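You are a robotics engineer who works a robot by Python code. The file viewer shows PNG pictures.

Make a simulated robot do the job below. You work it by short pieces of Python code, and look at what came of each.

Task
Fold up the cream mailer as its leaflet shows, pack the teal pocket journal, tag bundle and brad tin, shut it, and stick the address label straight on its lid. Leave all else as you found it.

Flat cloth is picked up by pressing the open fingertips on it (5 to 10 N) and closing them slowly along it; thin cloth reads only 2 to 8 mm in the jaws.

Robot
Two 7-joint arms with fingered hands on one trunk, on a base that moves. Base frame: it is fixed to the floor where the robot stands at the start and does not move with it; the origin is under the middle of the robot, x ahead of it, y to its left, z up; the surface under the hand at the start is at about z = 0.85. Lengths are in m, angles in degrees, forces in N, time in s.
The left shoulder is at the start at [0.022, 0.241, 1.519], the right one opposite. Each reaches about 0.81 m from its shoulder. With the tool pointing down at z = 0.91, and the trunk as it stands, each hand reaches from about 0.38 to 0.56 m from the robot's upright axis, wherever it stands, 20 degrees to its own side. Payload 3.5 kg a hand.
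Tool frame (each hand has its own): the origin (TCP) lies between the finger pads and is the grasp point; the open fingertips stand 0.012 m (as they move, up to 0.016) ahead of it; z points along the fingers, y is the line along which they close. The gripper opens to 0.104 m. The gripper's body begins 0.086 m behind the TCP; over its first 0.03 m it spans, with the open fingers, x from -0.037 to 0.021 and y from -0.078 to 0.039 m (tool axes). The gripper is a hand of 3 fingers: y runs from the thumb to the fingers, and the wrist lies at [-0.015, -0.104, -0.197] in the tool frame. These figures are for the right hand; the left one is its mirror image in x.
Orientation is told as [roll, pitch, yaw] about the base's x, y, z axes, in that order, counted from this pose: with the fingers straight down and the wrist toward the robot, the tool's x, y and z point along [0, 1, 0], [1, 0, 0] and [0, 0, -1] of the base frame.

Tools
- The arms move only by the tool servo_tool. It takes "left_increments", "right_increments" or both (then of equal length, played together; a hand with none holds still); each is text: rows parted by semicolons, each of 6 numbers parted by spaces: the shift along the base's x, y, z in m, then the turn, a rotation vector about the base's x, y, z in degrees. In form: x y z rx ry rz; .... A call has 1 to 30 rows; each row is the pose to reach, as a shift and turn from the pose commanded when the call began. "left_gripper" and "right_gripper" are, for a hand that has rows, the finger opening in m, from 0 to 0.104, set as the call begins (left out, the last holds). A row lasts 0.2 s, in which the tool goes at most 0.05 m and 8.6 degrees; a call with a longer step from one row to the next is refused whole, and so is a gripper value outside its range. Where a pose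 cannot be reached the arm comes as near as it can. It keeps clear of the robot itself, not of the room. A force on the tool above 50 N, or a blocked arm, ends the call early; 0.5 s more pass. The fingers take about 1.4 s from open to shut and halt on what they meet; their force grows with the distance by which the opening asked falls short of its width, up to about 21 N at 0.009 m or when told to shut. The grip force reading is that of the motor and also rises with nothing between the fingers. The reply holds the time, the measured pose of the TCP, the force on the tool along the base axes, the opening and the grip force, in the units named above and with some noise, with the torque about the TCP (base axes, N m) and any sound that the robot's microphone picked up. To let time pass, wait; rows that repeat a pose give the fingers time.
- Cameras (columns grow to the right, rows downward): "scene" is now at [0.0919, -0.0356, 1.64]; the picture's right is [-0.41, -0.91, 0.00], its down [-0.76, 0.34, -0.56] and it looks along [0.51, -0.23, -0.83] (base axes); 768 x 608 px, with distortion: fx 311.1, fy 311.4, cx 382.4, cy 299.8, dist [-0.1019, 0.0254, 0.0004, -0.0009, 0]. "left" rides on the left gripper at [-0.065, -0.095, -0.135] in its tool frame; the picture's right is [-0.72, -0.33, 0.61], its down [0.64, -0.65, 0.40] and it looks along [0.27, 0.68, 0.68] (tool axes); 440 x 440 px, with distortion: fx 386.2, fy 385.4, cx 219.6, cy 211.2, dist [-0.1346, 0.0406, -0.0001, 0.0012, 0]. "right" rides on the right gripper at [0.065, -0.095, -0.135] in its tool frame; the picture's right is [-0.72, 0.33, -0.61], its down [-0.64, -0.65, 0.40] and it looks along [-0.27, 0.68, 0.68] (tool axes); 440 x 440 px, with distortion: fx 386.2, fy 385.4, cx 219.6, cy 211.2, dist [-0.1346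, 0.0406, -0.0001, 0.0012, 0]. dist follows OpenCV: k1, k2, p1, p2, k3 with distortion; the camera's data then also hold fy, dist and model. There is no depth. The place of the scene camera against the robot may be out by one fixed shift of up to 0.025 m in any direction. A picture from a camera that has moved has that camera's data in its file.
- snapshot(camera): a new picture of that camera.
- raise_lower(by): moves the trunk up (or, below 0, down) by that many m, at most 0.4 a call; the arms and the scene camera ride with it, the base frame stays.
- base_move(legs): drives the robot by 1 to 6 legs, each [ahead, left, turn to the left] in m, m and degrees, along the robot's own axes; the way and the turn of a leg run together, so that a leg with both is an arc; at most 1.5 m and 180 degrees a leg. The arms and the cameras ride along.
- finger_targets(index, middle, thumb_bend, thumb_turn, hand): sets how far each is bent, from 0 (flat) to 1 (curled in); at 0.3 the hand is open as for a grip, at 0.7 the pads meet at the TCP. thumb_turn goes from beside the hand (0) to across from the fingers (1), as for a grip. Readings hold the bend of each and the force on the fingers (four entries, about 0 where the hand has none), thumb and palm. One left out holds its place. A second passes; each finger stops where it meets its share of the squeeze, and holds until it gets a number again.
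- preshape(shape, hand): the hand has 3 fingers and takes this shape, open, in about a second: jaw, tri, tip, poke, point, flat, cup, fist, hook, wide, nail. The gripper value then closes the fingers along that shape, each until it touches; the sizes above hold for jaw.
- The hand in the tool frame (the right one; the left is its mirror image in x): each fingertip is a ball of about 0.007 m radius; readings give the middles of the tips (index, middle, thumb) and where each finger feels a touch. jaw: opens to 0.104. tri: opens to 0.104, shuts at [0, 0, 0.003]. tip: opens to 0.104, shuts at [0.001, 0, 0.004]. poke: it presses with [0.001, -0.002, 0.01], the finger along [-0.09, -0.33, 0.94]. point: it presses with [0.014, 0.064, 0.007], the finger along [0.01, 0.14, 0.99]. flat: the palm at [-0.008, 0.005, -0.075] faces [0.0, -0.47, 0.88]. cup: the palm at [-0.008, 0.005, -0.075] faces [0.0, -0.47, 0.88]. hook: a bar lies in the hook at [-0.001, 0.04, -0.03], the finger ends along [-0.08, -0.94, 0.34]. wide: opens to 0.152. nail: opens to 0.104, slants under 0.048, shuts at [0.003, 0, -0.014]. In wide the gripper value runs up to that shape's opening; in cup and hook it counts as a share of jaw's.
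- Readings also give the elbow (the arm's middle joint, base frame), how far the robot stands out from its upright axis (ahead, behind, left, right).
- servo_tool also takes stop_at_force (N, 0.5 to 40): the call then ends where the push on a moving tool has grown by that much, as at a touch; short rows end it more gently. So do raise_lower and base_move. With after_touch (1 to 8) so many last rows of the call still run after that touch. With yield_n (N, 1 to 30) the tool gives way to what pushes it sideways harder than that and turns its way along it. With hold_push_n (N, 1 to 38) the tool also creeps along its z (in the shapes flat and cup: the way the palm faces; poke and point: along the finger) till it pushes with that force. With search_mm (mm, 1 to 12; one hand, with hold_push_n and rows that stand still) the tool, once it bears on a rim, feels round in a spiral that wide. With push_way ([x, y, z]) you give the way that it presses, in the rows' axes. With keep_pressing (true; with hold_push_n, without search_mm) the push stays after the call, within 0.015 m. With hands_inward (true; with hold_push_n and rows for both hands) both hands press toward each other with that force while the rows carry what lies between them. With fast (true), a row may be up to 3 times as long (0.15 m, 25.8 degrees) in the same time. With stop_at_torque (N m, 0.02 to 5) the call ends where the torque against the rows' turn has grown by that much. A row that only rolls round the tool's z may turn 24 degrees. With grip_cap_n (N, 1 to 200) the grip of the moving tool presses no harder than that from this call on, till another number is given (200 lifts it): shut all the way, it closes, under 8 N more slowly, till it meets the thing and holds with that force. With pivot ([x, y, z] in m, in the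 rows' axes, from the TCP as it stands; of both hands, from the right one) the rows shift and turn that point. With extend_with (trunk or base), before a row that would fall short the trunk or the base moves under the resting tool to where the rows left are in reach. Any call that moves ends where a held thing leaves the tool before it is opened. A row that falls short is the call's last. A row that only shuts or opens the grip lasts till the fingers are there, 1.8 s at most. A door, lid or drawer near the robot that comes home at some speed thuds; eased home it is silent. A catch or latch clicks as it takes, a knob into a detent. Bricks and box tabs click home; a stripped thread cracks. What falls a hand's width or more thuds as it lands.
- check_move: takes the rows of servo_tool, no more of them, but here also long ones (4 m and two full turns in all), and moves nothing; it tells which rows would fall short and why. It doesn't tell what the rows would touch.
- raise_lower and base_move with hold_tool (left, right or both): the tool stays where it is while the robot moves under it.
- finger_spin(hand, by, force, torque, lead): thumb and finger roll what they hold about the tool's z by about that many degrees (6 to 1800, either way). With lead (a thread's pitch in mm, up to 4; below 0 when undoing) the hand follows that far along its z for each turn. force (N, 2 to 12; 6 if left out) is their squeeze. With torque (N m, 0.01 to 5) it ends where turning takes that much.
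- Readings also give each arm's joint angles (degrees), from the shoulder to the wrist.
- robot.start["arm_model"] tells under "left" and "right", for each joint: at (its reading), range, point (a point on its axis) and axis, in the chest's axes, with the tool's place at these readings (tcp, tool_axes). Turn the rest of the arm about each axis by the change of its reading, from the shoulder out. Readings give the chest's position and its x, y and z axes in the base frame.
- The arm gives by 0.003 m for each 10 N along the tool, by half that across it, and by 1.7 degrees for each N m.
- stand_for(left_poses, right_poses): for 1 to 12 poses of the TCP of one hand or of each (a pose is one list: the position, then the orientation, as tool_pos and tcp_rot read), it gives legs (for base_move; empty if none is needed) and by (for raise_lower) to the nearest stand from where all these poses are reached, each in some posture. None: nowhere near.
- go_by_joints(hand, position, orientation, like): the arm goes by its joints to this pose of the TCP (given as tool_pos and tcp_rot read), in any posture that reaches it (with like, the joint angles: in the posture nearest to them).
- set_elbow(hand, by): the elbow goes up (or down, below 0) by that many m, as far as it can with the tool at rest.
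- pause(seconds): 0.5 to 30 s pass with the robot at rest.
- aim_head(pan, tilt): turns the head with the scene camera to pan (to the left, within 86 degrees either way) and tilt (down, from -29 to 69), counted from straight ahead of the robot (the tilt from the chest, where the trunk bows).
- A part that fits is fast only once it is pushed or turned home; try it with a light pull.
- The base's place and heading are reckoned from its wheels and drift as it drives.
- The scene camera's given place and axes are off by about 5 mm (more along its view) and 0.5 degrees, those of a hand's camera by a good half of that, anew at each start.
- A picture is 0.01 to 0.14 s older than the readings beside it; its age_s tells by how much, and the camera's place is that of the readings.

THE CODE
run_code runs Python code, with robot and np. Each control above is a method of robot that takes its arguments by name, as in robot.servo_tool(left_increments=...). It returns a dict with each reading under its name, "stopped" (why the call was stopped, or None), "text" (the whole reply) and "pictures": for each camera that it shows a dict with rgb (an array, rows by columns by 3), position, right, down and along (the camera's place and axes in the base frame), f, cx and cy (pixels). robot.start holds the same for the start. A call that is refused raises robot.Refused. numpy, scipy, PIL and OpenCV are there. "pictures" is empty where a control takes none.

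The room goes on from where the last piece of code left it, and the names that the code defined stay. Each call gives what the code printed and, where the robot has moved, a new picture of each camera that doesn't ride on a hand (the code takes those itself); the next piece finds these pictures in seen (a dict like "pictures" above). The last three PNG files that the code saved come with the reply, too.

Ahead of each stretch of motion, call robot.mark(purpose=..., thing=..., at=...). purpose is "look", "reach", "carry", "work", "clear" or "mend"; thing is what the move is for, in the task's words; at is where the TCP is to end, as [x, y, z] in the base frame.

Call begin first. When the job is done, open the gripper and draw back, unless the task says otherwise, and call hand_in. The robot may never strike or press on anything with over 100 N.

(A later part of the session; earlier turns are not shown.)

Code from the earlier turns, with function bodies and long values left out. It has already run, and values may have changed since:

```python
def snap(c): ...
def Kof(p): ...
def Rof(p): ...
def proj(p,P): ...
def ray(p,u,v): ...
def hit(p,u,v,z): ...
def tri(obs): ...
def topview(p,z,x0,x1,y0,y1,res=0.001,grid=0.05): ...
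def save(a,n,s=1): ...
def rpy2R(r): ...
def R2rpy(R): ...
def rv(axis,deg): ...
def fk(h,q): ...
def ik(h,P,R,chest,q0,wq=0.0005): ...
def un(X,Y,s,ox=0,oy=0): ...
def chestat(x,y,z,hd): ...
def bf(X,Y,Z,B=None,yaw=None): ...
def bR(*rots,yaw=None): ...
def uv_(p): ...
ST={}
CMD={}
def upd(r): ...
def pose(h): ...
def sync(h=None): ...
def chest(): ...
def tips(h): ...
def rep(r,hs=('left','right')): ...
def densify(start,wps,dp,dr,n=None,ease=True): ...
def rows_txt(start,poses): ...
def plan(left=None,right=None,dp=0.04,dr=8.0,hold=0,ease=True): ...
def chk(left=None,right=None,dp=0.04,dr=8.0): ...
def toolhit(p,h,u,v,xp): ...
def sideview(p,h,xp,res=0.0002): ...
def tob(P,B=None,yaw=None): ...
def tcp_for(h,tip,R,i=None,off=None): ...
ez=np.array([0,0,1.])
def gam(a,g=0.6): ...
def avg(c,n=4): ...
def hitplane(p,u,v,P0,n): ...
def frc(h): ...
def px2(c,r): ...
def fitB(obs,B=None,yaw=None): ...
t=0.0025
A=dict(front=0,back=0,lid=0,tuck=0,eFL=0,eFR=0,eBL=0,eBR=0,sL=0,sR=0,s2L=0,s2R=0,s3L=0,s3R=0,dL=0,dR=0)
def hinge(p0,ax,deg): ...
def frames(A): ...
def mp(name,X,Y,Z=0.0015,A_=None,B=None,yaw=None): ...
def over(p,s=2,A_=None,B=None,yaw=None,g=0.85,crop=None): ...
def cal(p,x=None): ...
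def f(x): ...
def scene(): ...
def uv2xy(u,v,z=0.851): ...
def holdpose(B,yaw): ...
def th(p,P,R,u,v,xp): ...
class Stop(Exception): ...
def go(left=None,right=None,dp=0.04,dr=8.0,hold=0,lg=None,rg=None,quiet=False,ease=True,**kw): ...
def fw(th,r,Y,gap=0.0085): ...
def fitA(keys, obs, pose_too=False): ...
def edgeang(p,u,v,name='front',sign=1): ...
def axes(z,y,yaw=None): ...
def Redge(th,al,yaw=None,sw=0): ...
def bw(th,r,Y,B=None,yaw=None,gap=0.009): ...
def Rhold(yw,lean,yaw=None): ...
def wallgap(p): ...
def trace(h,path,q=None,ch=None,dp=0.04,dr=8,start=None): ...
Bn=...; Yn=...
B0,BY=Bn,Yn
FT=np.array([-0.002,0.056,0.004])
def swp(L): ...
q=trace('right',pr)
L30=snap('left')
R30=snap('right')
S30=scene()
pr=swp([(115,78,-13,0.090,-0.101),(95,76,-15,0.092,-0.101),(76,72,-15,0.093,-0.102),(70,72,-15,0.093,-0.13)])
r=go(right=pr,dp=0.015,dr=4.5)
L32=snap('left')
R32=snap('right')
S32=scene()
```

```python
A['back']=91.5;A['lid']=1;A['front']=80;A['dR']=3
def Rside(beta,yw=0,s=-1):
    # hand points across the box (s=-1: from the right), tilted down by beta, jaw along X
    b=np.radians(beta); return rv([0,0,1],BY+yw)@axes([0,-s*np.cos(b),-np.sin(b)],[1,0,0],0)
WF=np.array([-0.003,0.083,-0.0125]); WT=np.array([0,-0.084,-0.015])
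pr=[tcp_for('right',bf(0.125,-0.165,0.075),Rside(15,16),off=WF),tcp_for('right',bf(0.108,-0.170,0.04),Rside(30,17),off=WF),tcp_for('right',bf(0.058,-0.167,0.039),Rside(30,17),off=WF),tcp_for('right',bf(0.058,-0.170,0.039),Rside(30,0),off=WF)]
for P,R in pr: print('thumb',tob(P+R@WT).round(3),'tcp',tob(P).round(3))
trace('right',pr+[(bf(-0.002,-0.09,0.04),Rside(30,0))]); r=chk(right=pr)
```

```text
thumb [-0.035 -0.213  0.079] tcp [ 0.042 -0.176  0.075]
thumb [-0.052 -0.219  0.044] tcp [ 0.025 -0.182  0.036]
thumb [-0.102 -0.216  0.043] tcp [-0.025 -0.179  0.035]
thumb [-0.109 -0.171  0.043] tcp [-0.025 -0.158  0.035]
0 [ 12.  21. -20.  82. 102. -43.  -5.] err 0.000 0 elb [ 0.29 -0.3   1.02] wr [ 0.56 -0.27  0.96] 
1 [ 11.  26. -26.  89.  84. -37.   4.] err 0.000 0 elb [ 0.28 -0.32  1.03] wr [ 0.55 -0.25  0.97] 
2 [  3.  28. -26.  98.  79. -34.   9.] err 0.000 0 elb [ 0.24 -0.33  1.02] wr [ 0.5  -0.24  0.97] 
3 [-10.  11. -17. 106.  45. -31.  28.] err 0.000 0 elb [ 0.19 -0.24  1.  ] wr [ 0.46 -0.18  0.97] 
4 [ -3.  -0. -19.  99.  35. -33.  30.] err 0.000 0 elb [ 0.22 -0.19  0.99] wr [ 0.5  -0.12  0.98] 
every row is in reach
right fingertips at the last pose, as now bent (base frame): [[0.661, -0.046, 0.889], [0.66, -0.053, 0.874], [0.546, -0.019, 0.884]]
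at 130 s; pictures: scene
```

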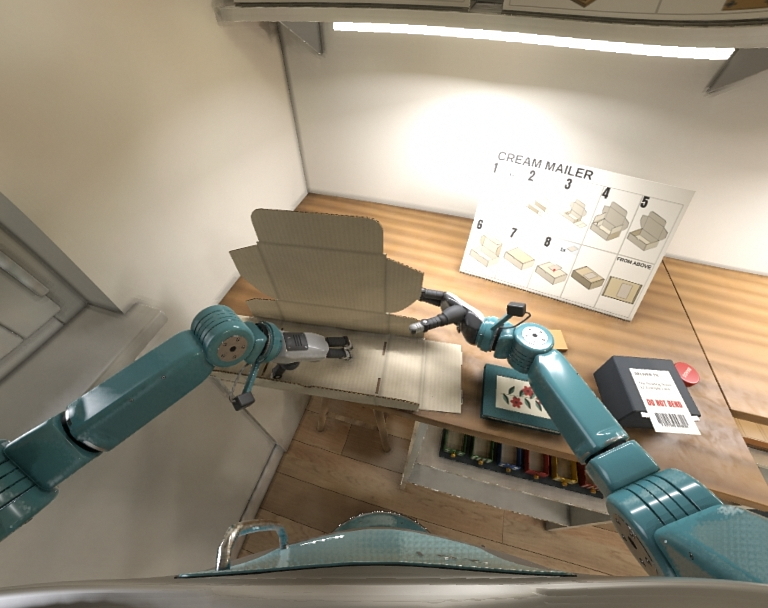

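```python
robot.mark(purpose='reach',thing='cream mailer right ears',at=list(pr[1][0]))
r=upd(robot.preshape(shape='wide',hand='right'))
go(right=pr[:2],dp=0.025,dr=6,rg=0.152,quiet=True); print(ST['right_fingertips'])
robot.mark(purpose='work',thing='cream mailer right ears',at=list(bf(-0.002,-0.09,0.04)))
go(right=pr[2:],dp=0.012,dr=4)
A['eBR']=30; L33=snap('left');R33=snap('right');S33=scene(); save(np.hstack([over(L33),over(R33)]),'a.png'); save(over(S33,4,crop=(180,150,600,480)),'b.png')
print(tob(tips('right')).round(3))
```

```text
[[0.0068, 0.082, -0.0143], [-0.0107, 0.0832, -0.0132], [-0.0007, -0.0848, -0.0147]]
   left_touch [[-0.0077, 0.0761, -0.0006], [0.0071, 0.0778, 0.0018], [-0.0044, -0.0832, -0.0042]]
   right_touch [[0.0062, 0.0752, -0.0096], None, [0.001, -0.066, -0.0204]]
t 136.1 right [0.602, -0.0397, 0.8869] [59.9, 0.0, -13.9] F [-2.1, -8.2, 1.4] T [0.06, 0.01, 0.57] w 0.1511 ff [0.6, 0.1, 0.1, 0.0, 8.3, 0.0]
     q [-8.0, 16.3, -20.7, 105.9, 44.7, -27.7, 33.2] elb [0.1942, -0.2675, 1.0045] 
[[ 0.055 -0.168  0.047]
 [ 0.058 -0.177  0.033]
 [-0.109 -0.177  0.043]]
at 136 s; pictures: scene, a.png, b.png
```

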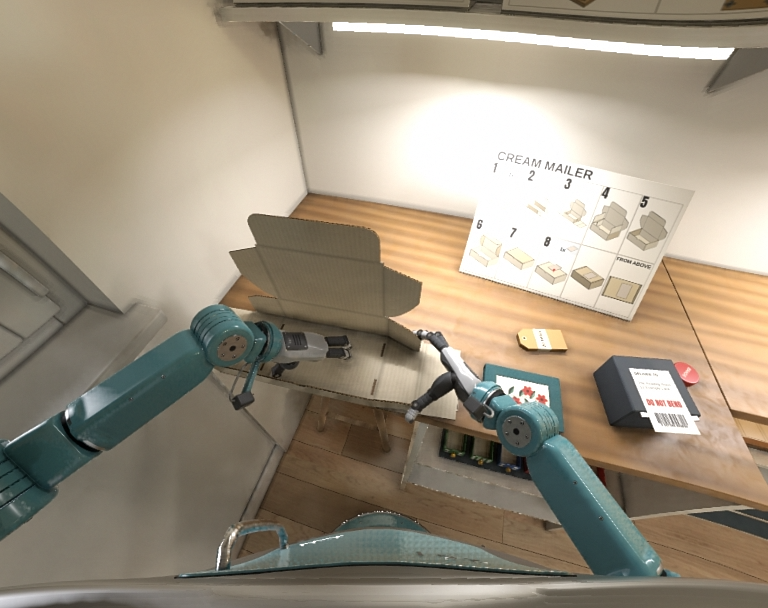

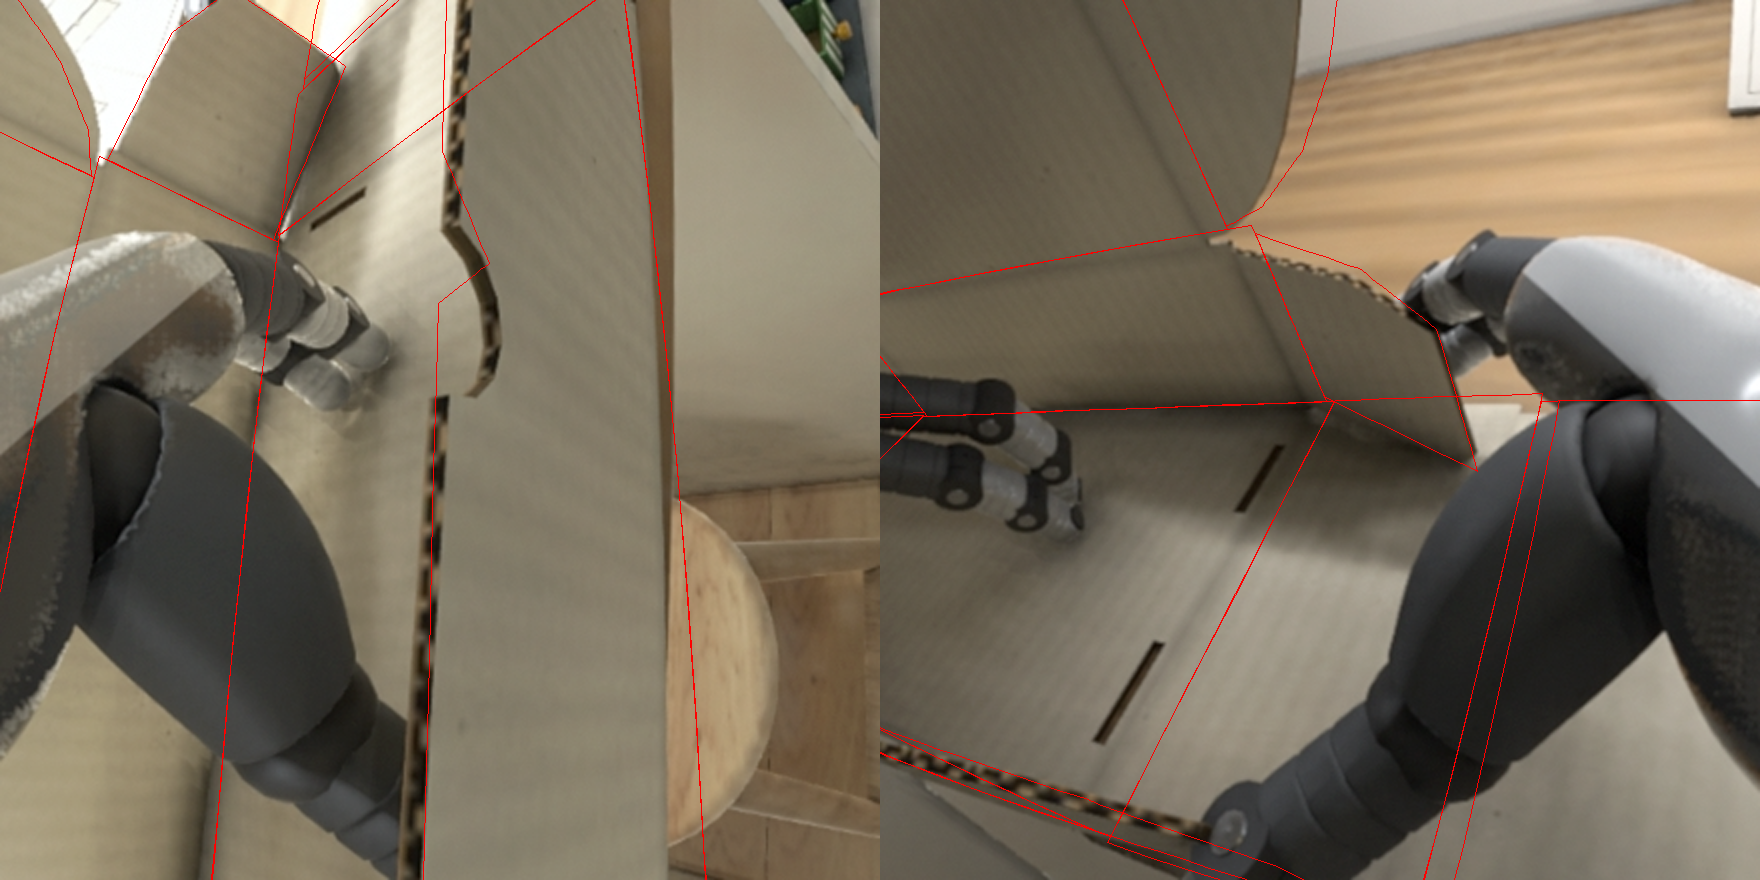

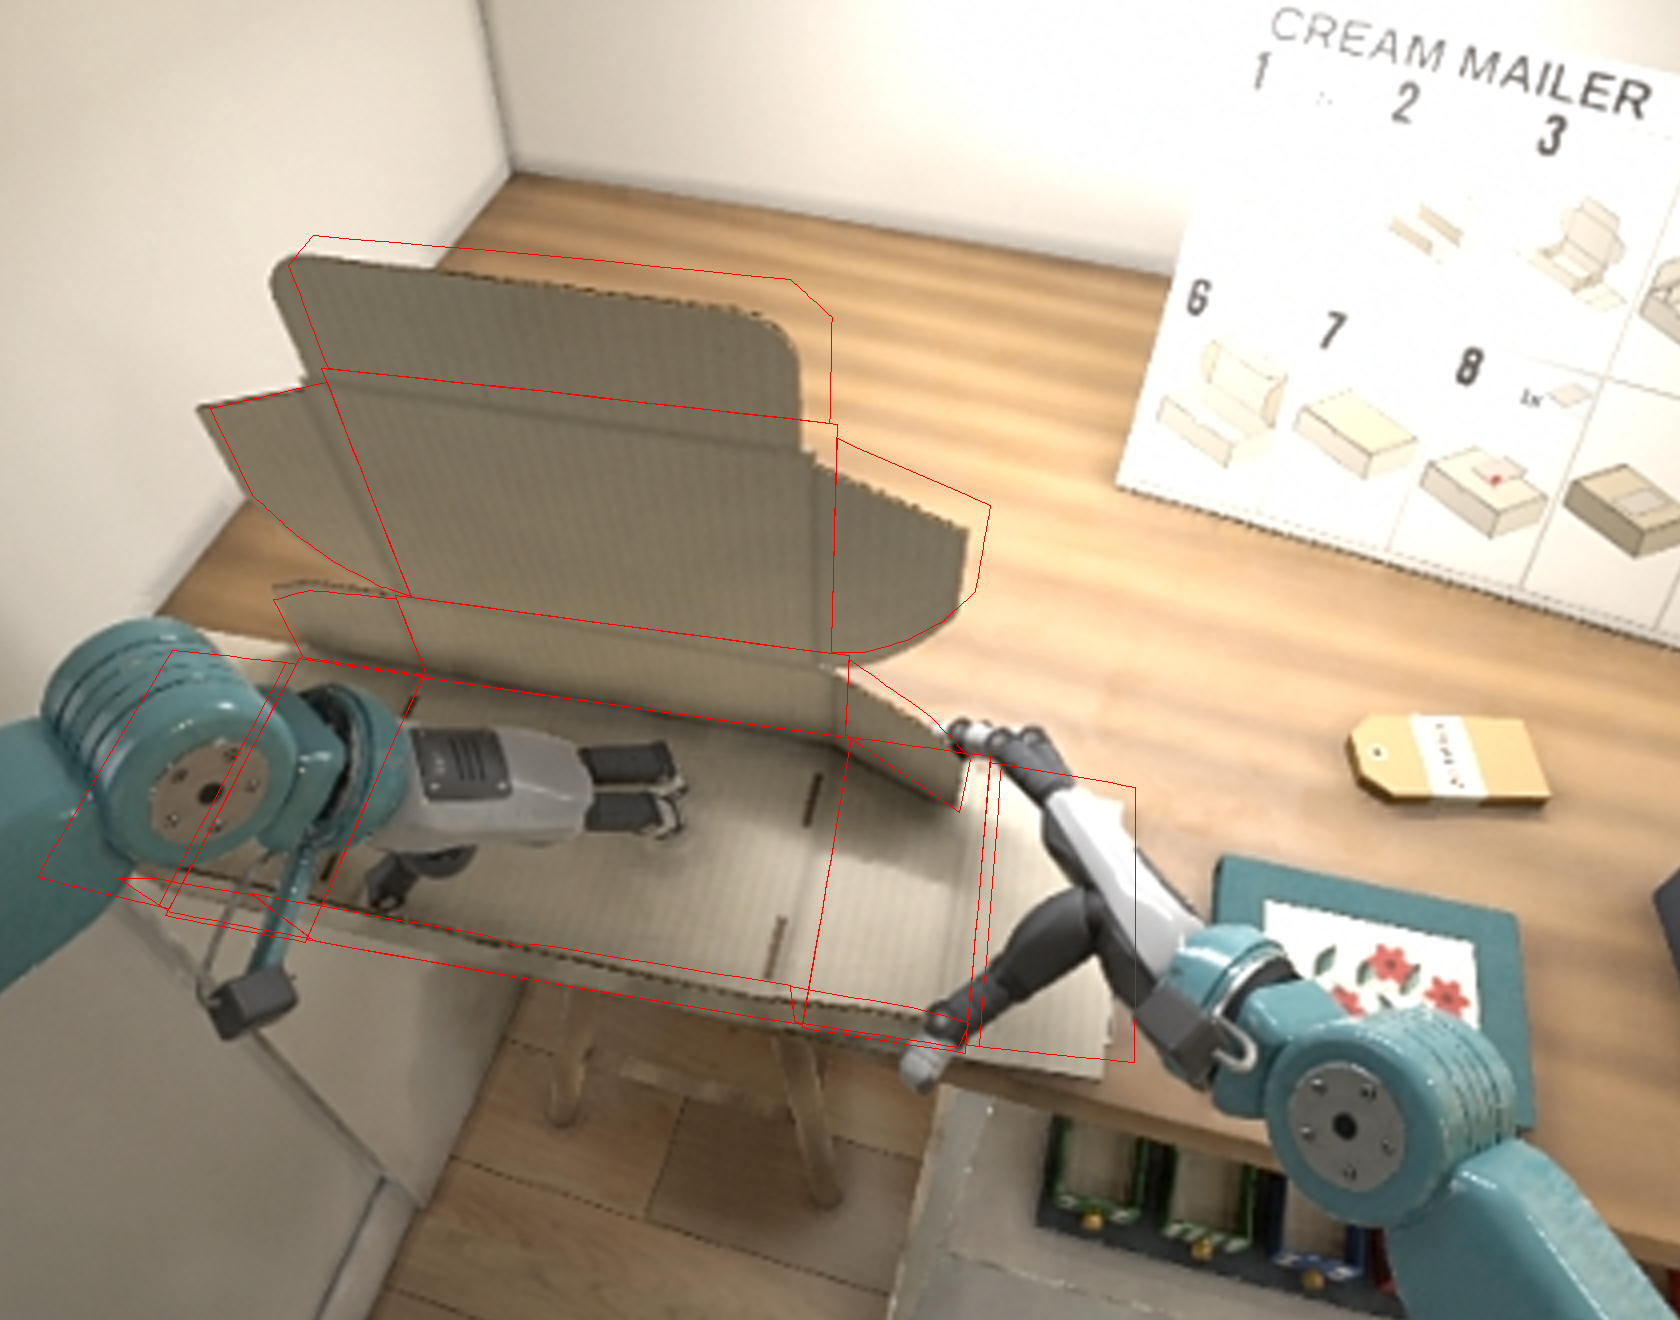

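```python
Bn,Yn=fitB([(R33,(0.058,-0.1155,t),(401/2,447/2)),(R33,(0.026,-0.1155,t),(360/2,512/2)),(R33,(-0.027,-0.1155,t),(279/2,643/2)),(R33,(-0.0595,-0.1155,t),(219/2,742/2))])
print(tob(Bn).round(4),Yn-BY)
go(right=[(bf(-0.018,-0.168,0.033),Rside(30,0)),(bf(-0.009,-0.167,0.034),Rside(30,-1))],dp=0.004,rg=0.10,ease=False)
L34=snap('left');R34=snap('right');A['eBR']=40;A['eFR']=25; save(np.hstack([over(L34,B=Bn,yaw=Yn),over(R34,B=Bn,yaw=Yn)]),'a.png')
```

```text
fit [  0.6731   0.1171 -17.1566] res [-0.1 -2.3  0.3 -1.7  0.   0.3 -0.7  1.8]
[0.0034 0.0079 0.    ] -2.3041594385282096
   left_touch [[-0.0084, 0.0791, -0.0017], [0.0092, 0.0776, 0.0015], [-0.0014, -0.0682, 0.0032]]
   right_touch [None, None, [0.002, -0.0626, -0.0137]]
t 137.8 right [0.6177, -0.0501, 0.8845] [60.0, -0.2, -15.5] F [-0.6, -0.2, -0.4] T [-0.01, -0.02, 0.03] w 0.1424 ff [0.1, 0.2, 0.0, 0.0, 0.7, 0.0]
     q [-6.4, 16.2, -20.0, 103.7, 45.5, -26.9, 33.3] elb [0.2, -0.2714, 1.0059]
at 138 s; pictures: scene, a.png
```

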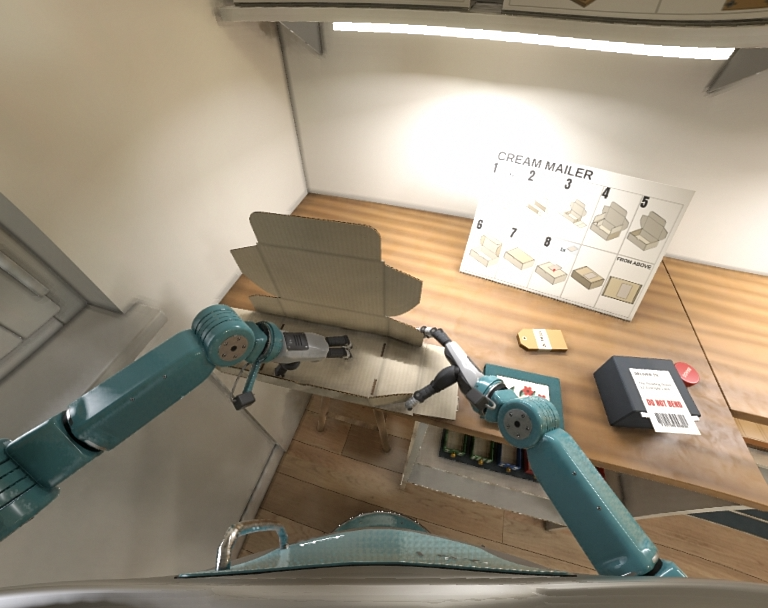

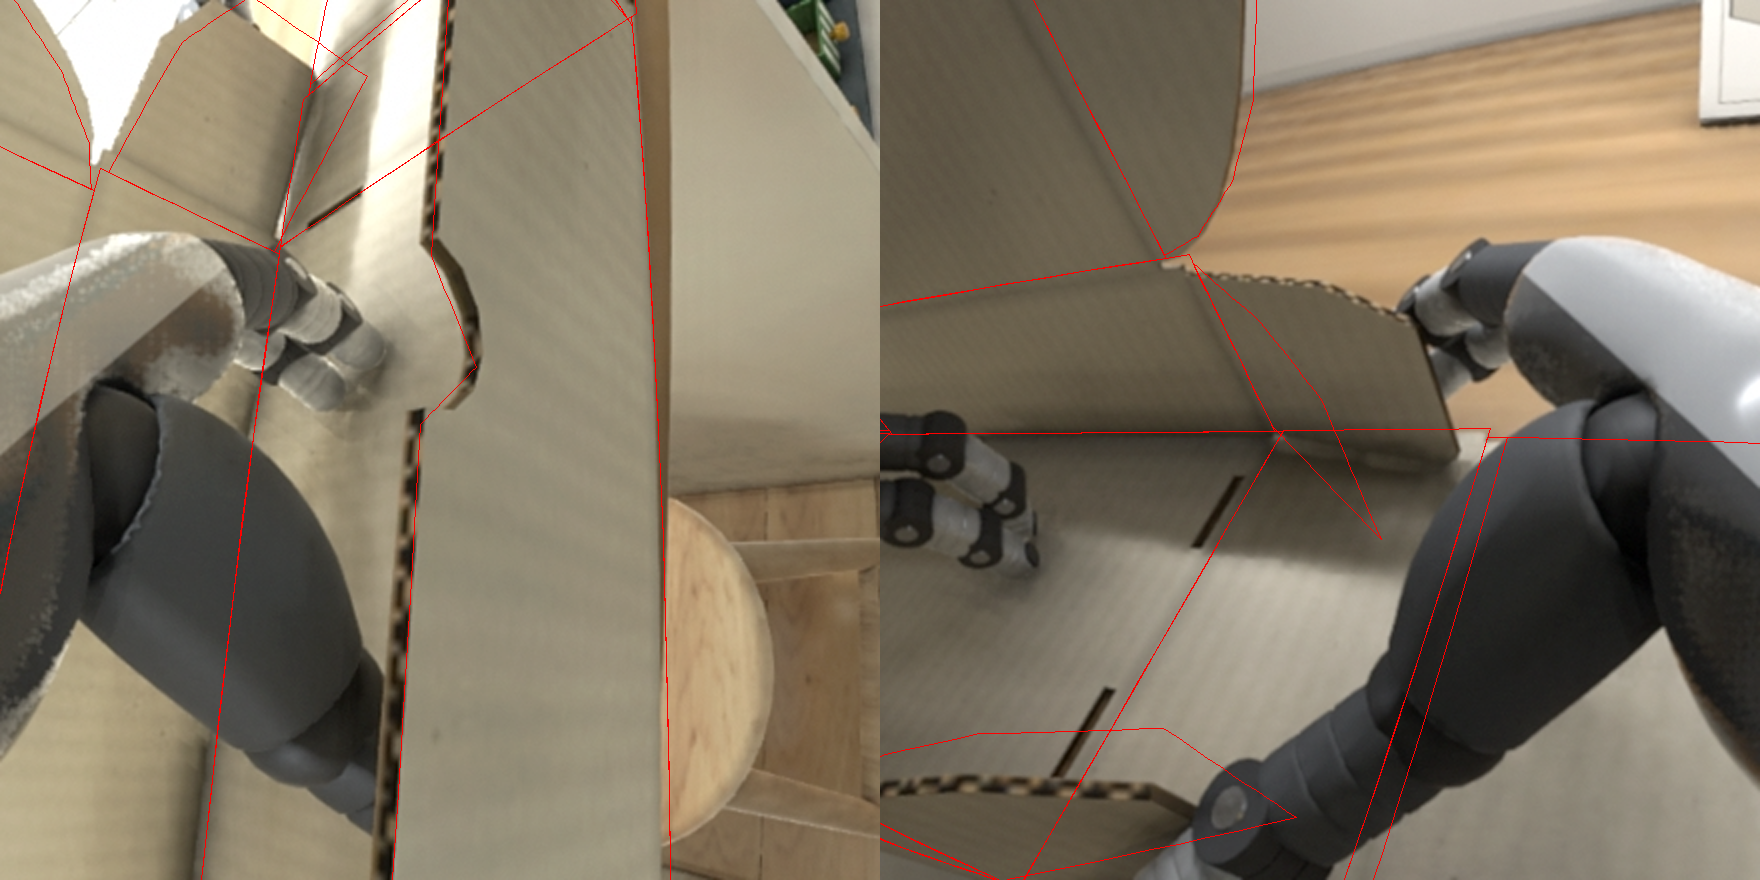

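```python
r=upd(robot.pause(seconds=0.5)); rep(r); print(r['right_fingertips'],r['right_bend'],r['right_grasp_force'])
B0,BY=Bn,Yn; ex=rv([0,0,1],BY)@np.array([1.,0,0]); ey=rv([0,0,1],BY)@np.array([0,1.,0])
print(tob(tips('right')).round(3),tob(CMD['right'][0]).round(4),tob(tips('left')).round(3))
R35=snap('right'); save(over(R35),'a.png')
```

```text
left_mean force [-0.17, 2.63, 14.37]
   left_touch [[-0.0081, 0.0789, -0.0014], [0.0086, 0.0774, 0.0006], [-0.0043, -0.0808, -0.0022]]
   right_mean force [-0.7, -0.44, 0.23]
   right_touch [None, None, [0.0016, -0.0629, -0.0144]]
t 138.3 left [0.6462, 0.1398, 0.8542] [10.5, 1.6, -72.9] F [0.8, 3.2, 14.6] T [-1.05, -0.34, -0.07] w 0.1339 ff [5.3, 9.1, 0.0, 0.0, 1.4, 0.1]
     q [25.3, 36.0, -46.1, 102.9, 46.8, -55.6, -28.8] elb [0.4057, 0.4279, 1.0673] wall 0.07
t 138.3 right [0.6178, -0.0499, 0.8847] [60.0, -0.1, -15.6] F [-0.2, -0.8, 0.5] T [0.0, 0.03, 0.03] w 0.1424 ff [0.2, 0.2, 0.1, 0.0, 0.8, 0.1]
     q [-6.4, 16.2, -20.0, 103.8, 45.5, -26.9, 33.3] elb [0.2, -0.2714, 1.0059] 
[[0.0059, 0.0749, -0.0101], [-0.01, 0.0739, -0.0062], [0.0003, -0.0755, -0.0082]] [0.2, 0.22, 0.0, 1.0] 5.1
[[ 0.071 -0.18   0.044]
 [ 0.071 -0.184  0.028]
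 [-0.079 -0.185  0.038]] [-0.0053 -0.1753  0.034 ] [[ 0.004 -0.051  0.007]
 [ 0.018 -0.041  0.011]
 [-0.072  0.072  0.012]]
at 138 s; pictures: scene, a.png
```

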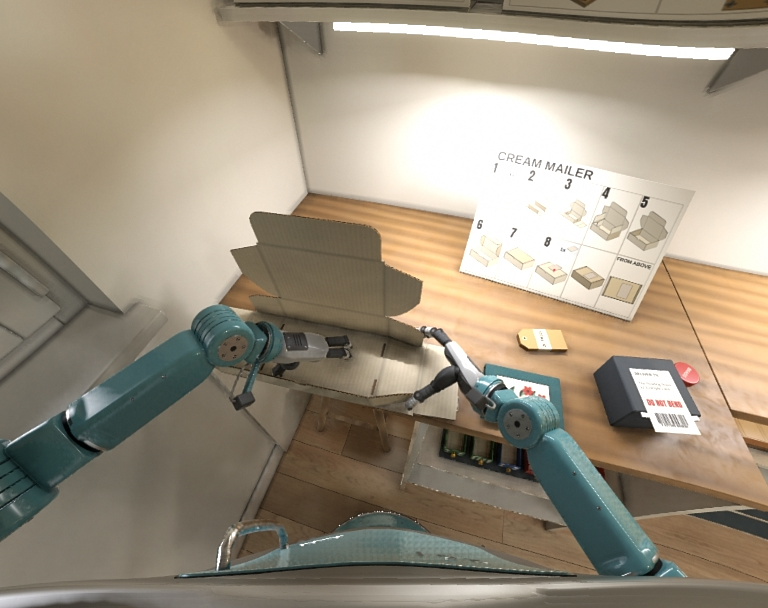

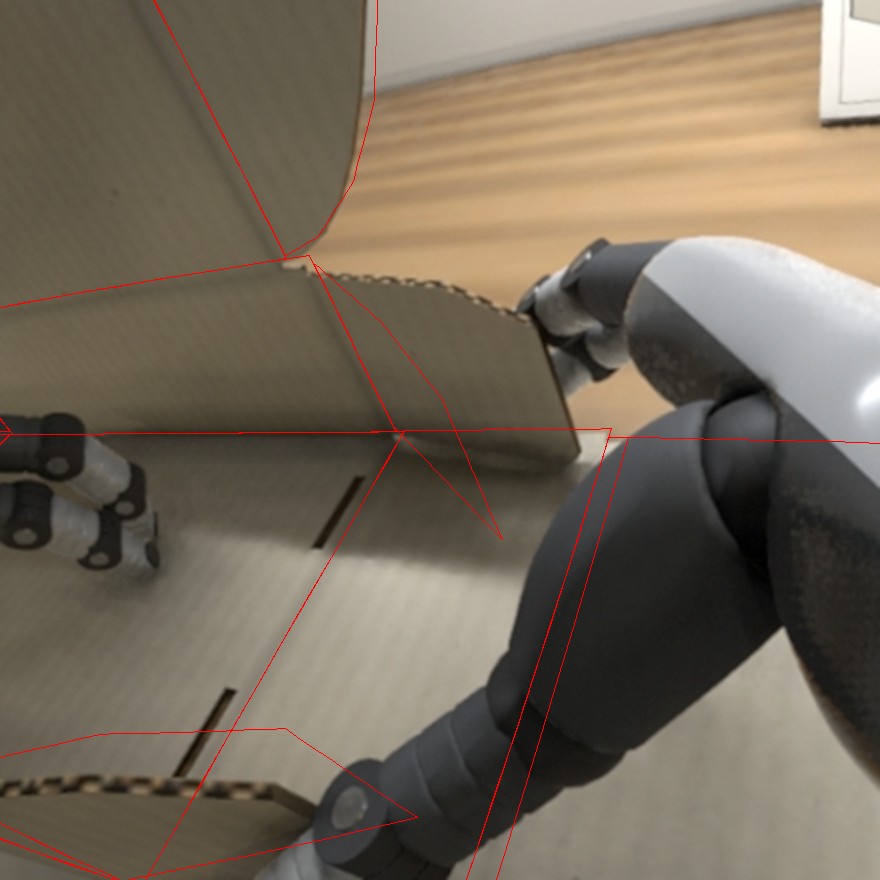

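```python
sync('right')
go(right=[(bf(-0.004,-0.171,0.037),Rside(30,0))],dp=0.004,ease=False,quiet=True)
r=upd(robot.finger_targets(hand='right',index=0.45,middle=0.45,thumb_bend=0.45)); rep(r,('right',)); print(r['right_fingertips'],r['right_bend'])
A['eBR']=45;A['eFR']=45;R36=snap('right');L36=snap('left'); save(np.hstack([over(L36),over(R36)]),'a.png'); print(tob(tips('right')).round(3))
```

```text
left_mean force [1.94, 3.57, 15.01]
   left_touch [[-0.0082, 0.0779, -0.0016], [0.0072, 0.0795, 0.0012], [-0.0031, -0.0926, -0.0173]]
   right_mean force [0.87, -1.21, 0.08]
   right_touch [[0.008, 0.0457, 0.0052], None, [-0.0072, -0.054, -0.0094]]
t 140.6 right [0.6192, -0.0456, 0.887] [60.0, 0.3, -17.5] F [1.5, -2.1, 0.7] T [-0.02, -0.01, -0.07] w 0.0994 ff [3.7, 0.1, 0.0, 0.0, 0.8, 0.0]
     q [-7.5, 13.0, -18.2, 105.0, 41.1, -28.6, 35.1] elb [0.1973, -0.254, 1.0035] 
[[0.006, 0.049, 0.0026], [-0.0112, 0.0439, 0.0007], [-0.0134, -0.0632, -0.0015]] [0.39, 0.42, 0.28, 1.0]
[[ 0.046 -0.166  0.04 ]
 [ 0.04  -0.177  0.026]
 [-0.067 -0.179  0.025]]
at 141 s; pictures: scene, a.png
```

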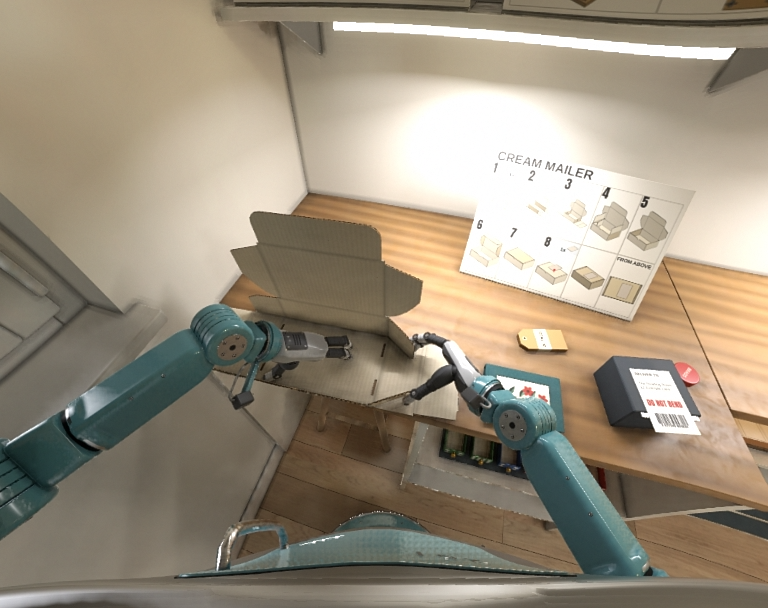

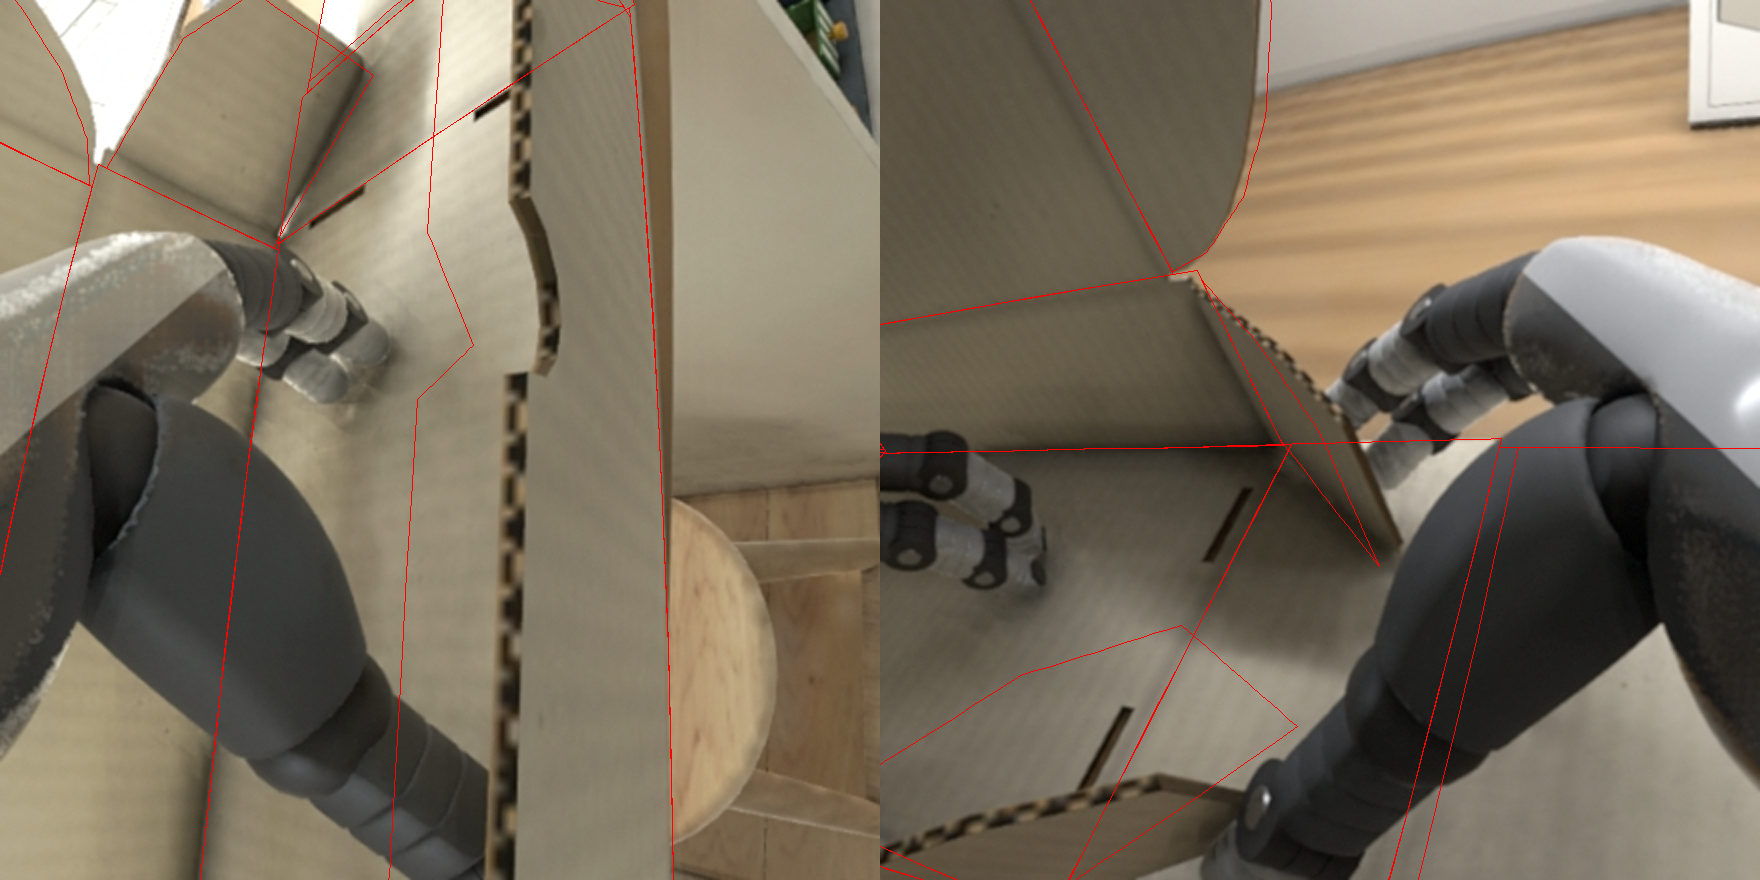

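```python
r=upd(robot.pause(seconds=0.5)); rep(r); print(r['right_fingertips'],r['right_bend'],r['left_fingertips'],r['left_bend'])
print(tob(tips('right')).round(3),tob(tips('left')).round(3))
R37=snap('right');L37=snap('left');S37=scene()
save(np.hstack([L37['rgb'],R37['rgb']]),'a.png',2); save(over(S37,6,crop=(200,280,500,450)),'b.png')
```

```text
left_mean force [0.8, 3.94, 14.69]
   left_touch [[-0.009, 0.0787, -0.0023], [0.007, 0.0803, 0.0012], [-0.0033, -0.0934, -0.0172]]
   right_mean force [3.21, -1.68, 0.59]
   right_touch [[0.0085, 0.045, 0.0049], None, [-0.007, -0.0542, -0.0097]]
t 141.1 left [0.6492, 0.1424, 0.8548] [10.5, 1.3, -73.2] F [0.8, 3.2, 14.3] T [-1.06, -0.32, -0.23] w 0.1436 ff [3.8, 11.1, 0.0, 0.1, 2.3, 0.1]
     q [25.4, 36.1, -46.1, 102.8, 47.2, -55.5, -29.3] elb [0.4031, 0.4321, 1.065] wall 0.07
t 141.1 right [0.6193, -0.0458, 0.8871] [60.2, 0.2, -17.5] F [2.6, -2.9, 0.7] T [-0.03, 0.02, -0.07] w 0.0985 ff [3.9, 0.1, 0.0, 0.1, 0.7, 0.1]
     q [-7.7, 12.8, -18.1, 105.0, 40.9, -28.3, 35.1] elb [0.1951, -0.2517, 0.9998] 
[[0.0075, 0.0492, 0.0016], [-0.0119, 0.043, 0.001], [-0.0128, -0.0626, -0.0019]] [0.39, 0.43, 0.3, 1.0] [[-0.0056, 0.0741, -0.0069], [0.0112, 0.076, -0.0062], [0.0014, -0.0833, -0.0165]] [0.21, 0.21, 0.0, 1.0]
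[[ 0.046 -0.167  0.042]
 [ 0.04  -0.177  0.025]
 [-0.066 -0.179  0.026]] [[ 0.006 -0.048  0.008]
 [ 0.02  -0.04   0.01 ]
 [-0.078  0.085  0.022]]
at 141 s; pictures: scene, a.png, b.png
```

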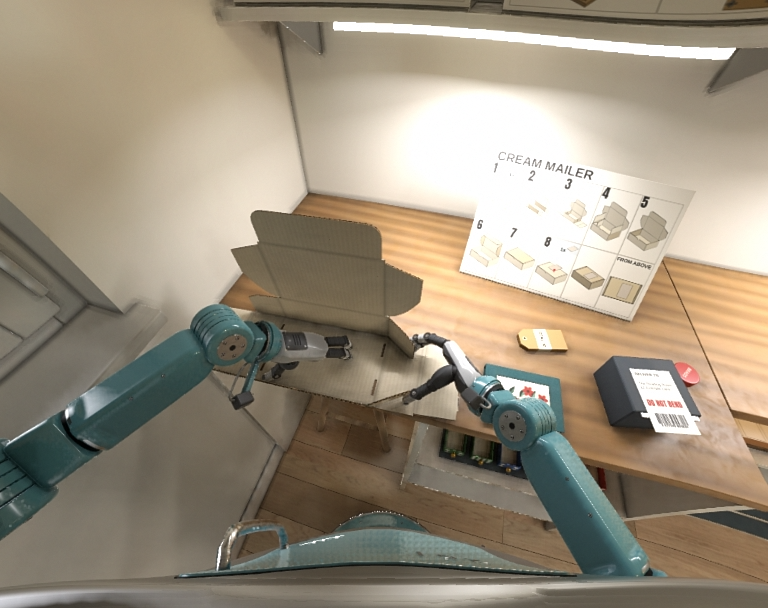

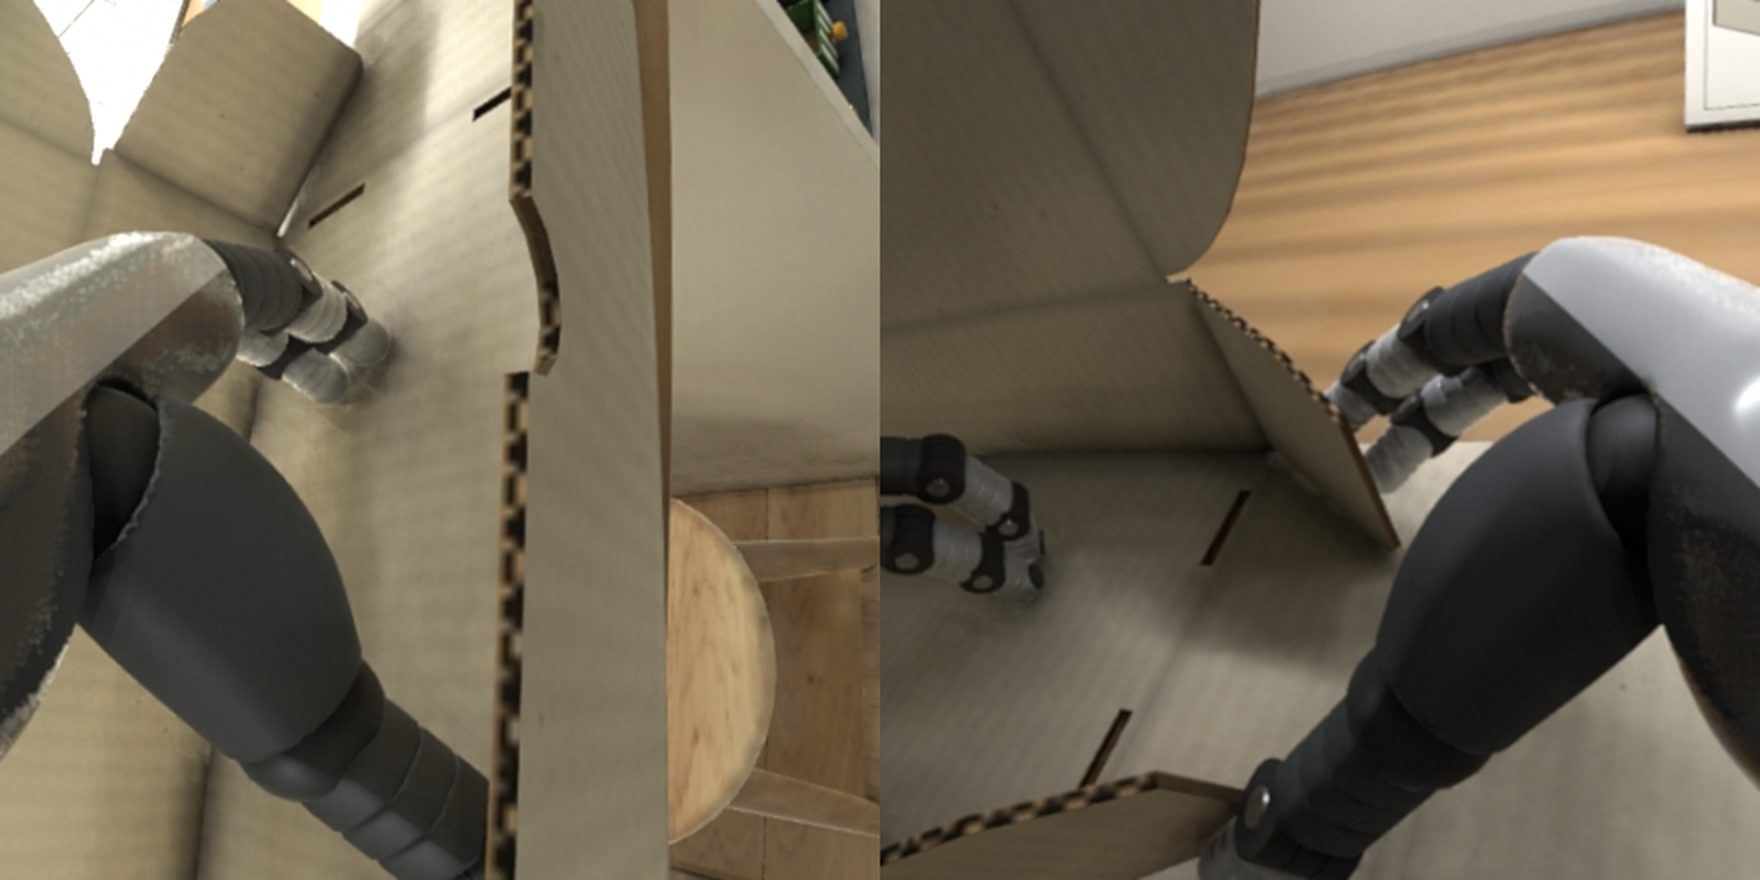

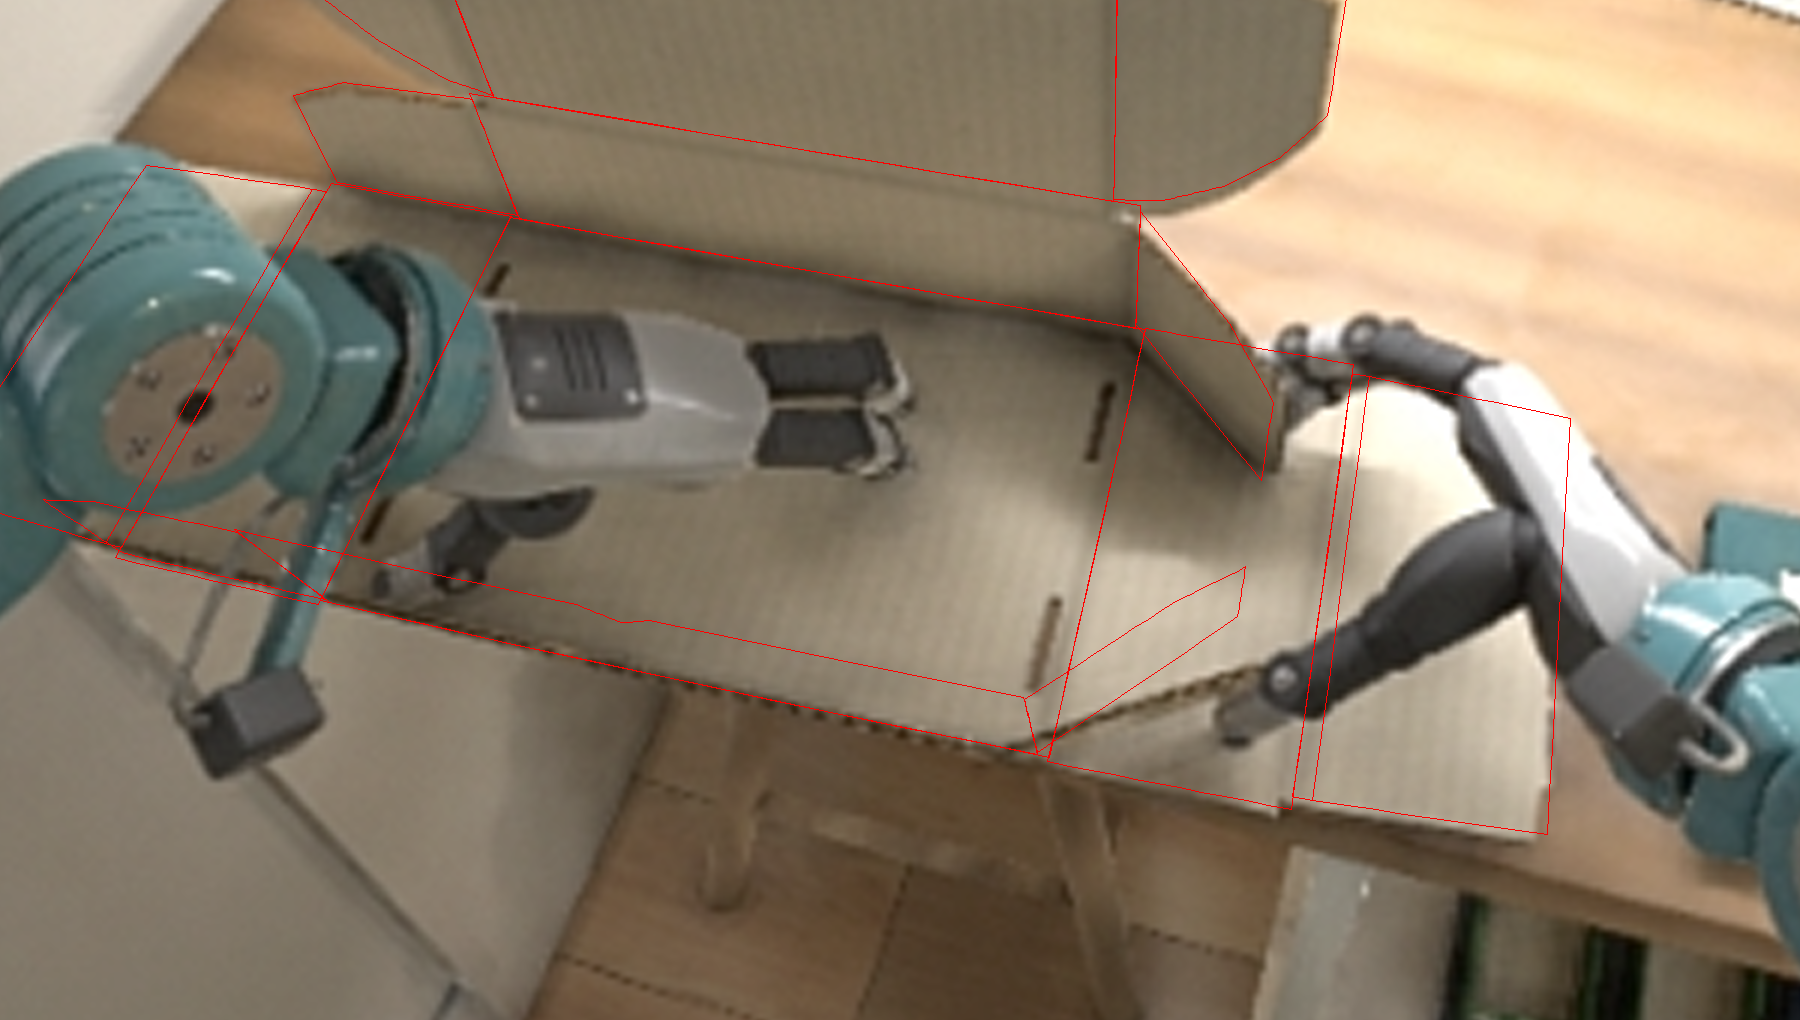

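```python
r=upd(robot.finger_targets(hand='left',thumb_bend=0.25)); rep(r,('left',)); print(r['left_fingertips'],r['left_bend'])
go(right=[(bf(-0.001,-0.166,0.040),Rside(30,0))],dp=0.004,ease=False,quiet=True)
r=upd(robot.finger_targets(hand='right',index=0.47,middle=0.47,thumb_bend=0.47)); rep(r); print(r['right_fingertips'],r['right_bend'])
A['eBR']=55;A['eFR']=50;R38=snap('right');L38=snap('left'); save(np.hstack([over(L38),over(R38)]),'a.png'); print(tob(tips('right')).round(3),tob(tips('left')).round(3))
```

```text
left_mean force [-0.87, 4.02, 14.71]
   left_touch [[-0.0079, 0.079, -0.0024], [0.0075, 0.0804, 0.0005], None]
   right_mean force [3.27, -2.25, -0.19]
   right_touch [[0.0083, 0.0446, 0.0054], None, [-0.0086, -0.0527, -0.0103]]
t 142.1 left [0.6478, 0.1407, 0.8529] [10.4, 1.5, -72.9] F [-0.8, 3.9, 14.1] T [-1.11, -0.37, -0.04] w 0.1371 ff [6.6, 8.1, 0.0, 0.0, 0.0, 0.1]
     q [25.2, 36.2, -46.1, 103.0, 47.0, -55.5, -28.9] elb [0.4061, 0.4314, 1.0693] wall 0.07
[[-0.0045, 0.0742, -0.0073], [0.0119, 0.076, -0.0065], [0.0188, -0.0745, -0.012]] [0.2, 0.21, 0.0, 1.0]
   left_mean force [-1.08, 3.51, 14.4]
   left_touch [[-0.0076, 0.0785, -0.0017], [0.0075, 0.0795, 0.0006], None]
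   right_mean force [0.07, -1.22, -0.61]
   right_touch [[0.0078, 0.035, 0.0082], None, [-0.0055, -0.0409, 0.0056]]
t 144.3 left [0.6476, 0.1409, 0.8529] [10.3, 1.5, -72.9] F [-0.9, 2.6, 14.8] T [-1.07, -0.32, -0.02] w 0.1372 ff [6.4, 7.8, 0.0, 0.1, 0.0, 0.0]
     q [25.2, 36.1, -46.1, 102.9, 46.9, -55.5, -28.8] elb [0.4052, 0.4337, 1.0653] wall 0.07
t 144.3 right [0.6214, -0.0407, 0.8906] [60.1, 0.2, -17.4] F [-0.4, -0.4, -0.2] T [0.01, -0.01, -0.01] w 0.0712 ff [0.7, 0.1, 0.1, 0.0, 1.0, 0.1]
     q [-7.2, 11.8, -18.2, 104.9, 39.8, -29.2, 35.5] elb [0.1972, -0.2481, 1.0023] 
[[0.0058, 0.0397, 0.0038], [-0.0111, 0.0375, 0.004], [-0.0096, -0.0463, 0.0025]] [0.46, 0.47, 0.41, 1.0]
[[ 0.037 -0.16   0.043]
 [ 0.035 -0.168  0.028]
 [-0.049 -0.168  0.03 ]] [[ 0.006 -0.049  0.006]
 [ 0.02  -0.042  0.008]
 [-0.06   0.086  0.019]]
at 145 s; pictures: scene, a.png
```

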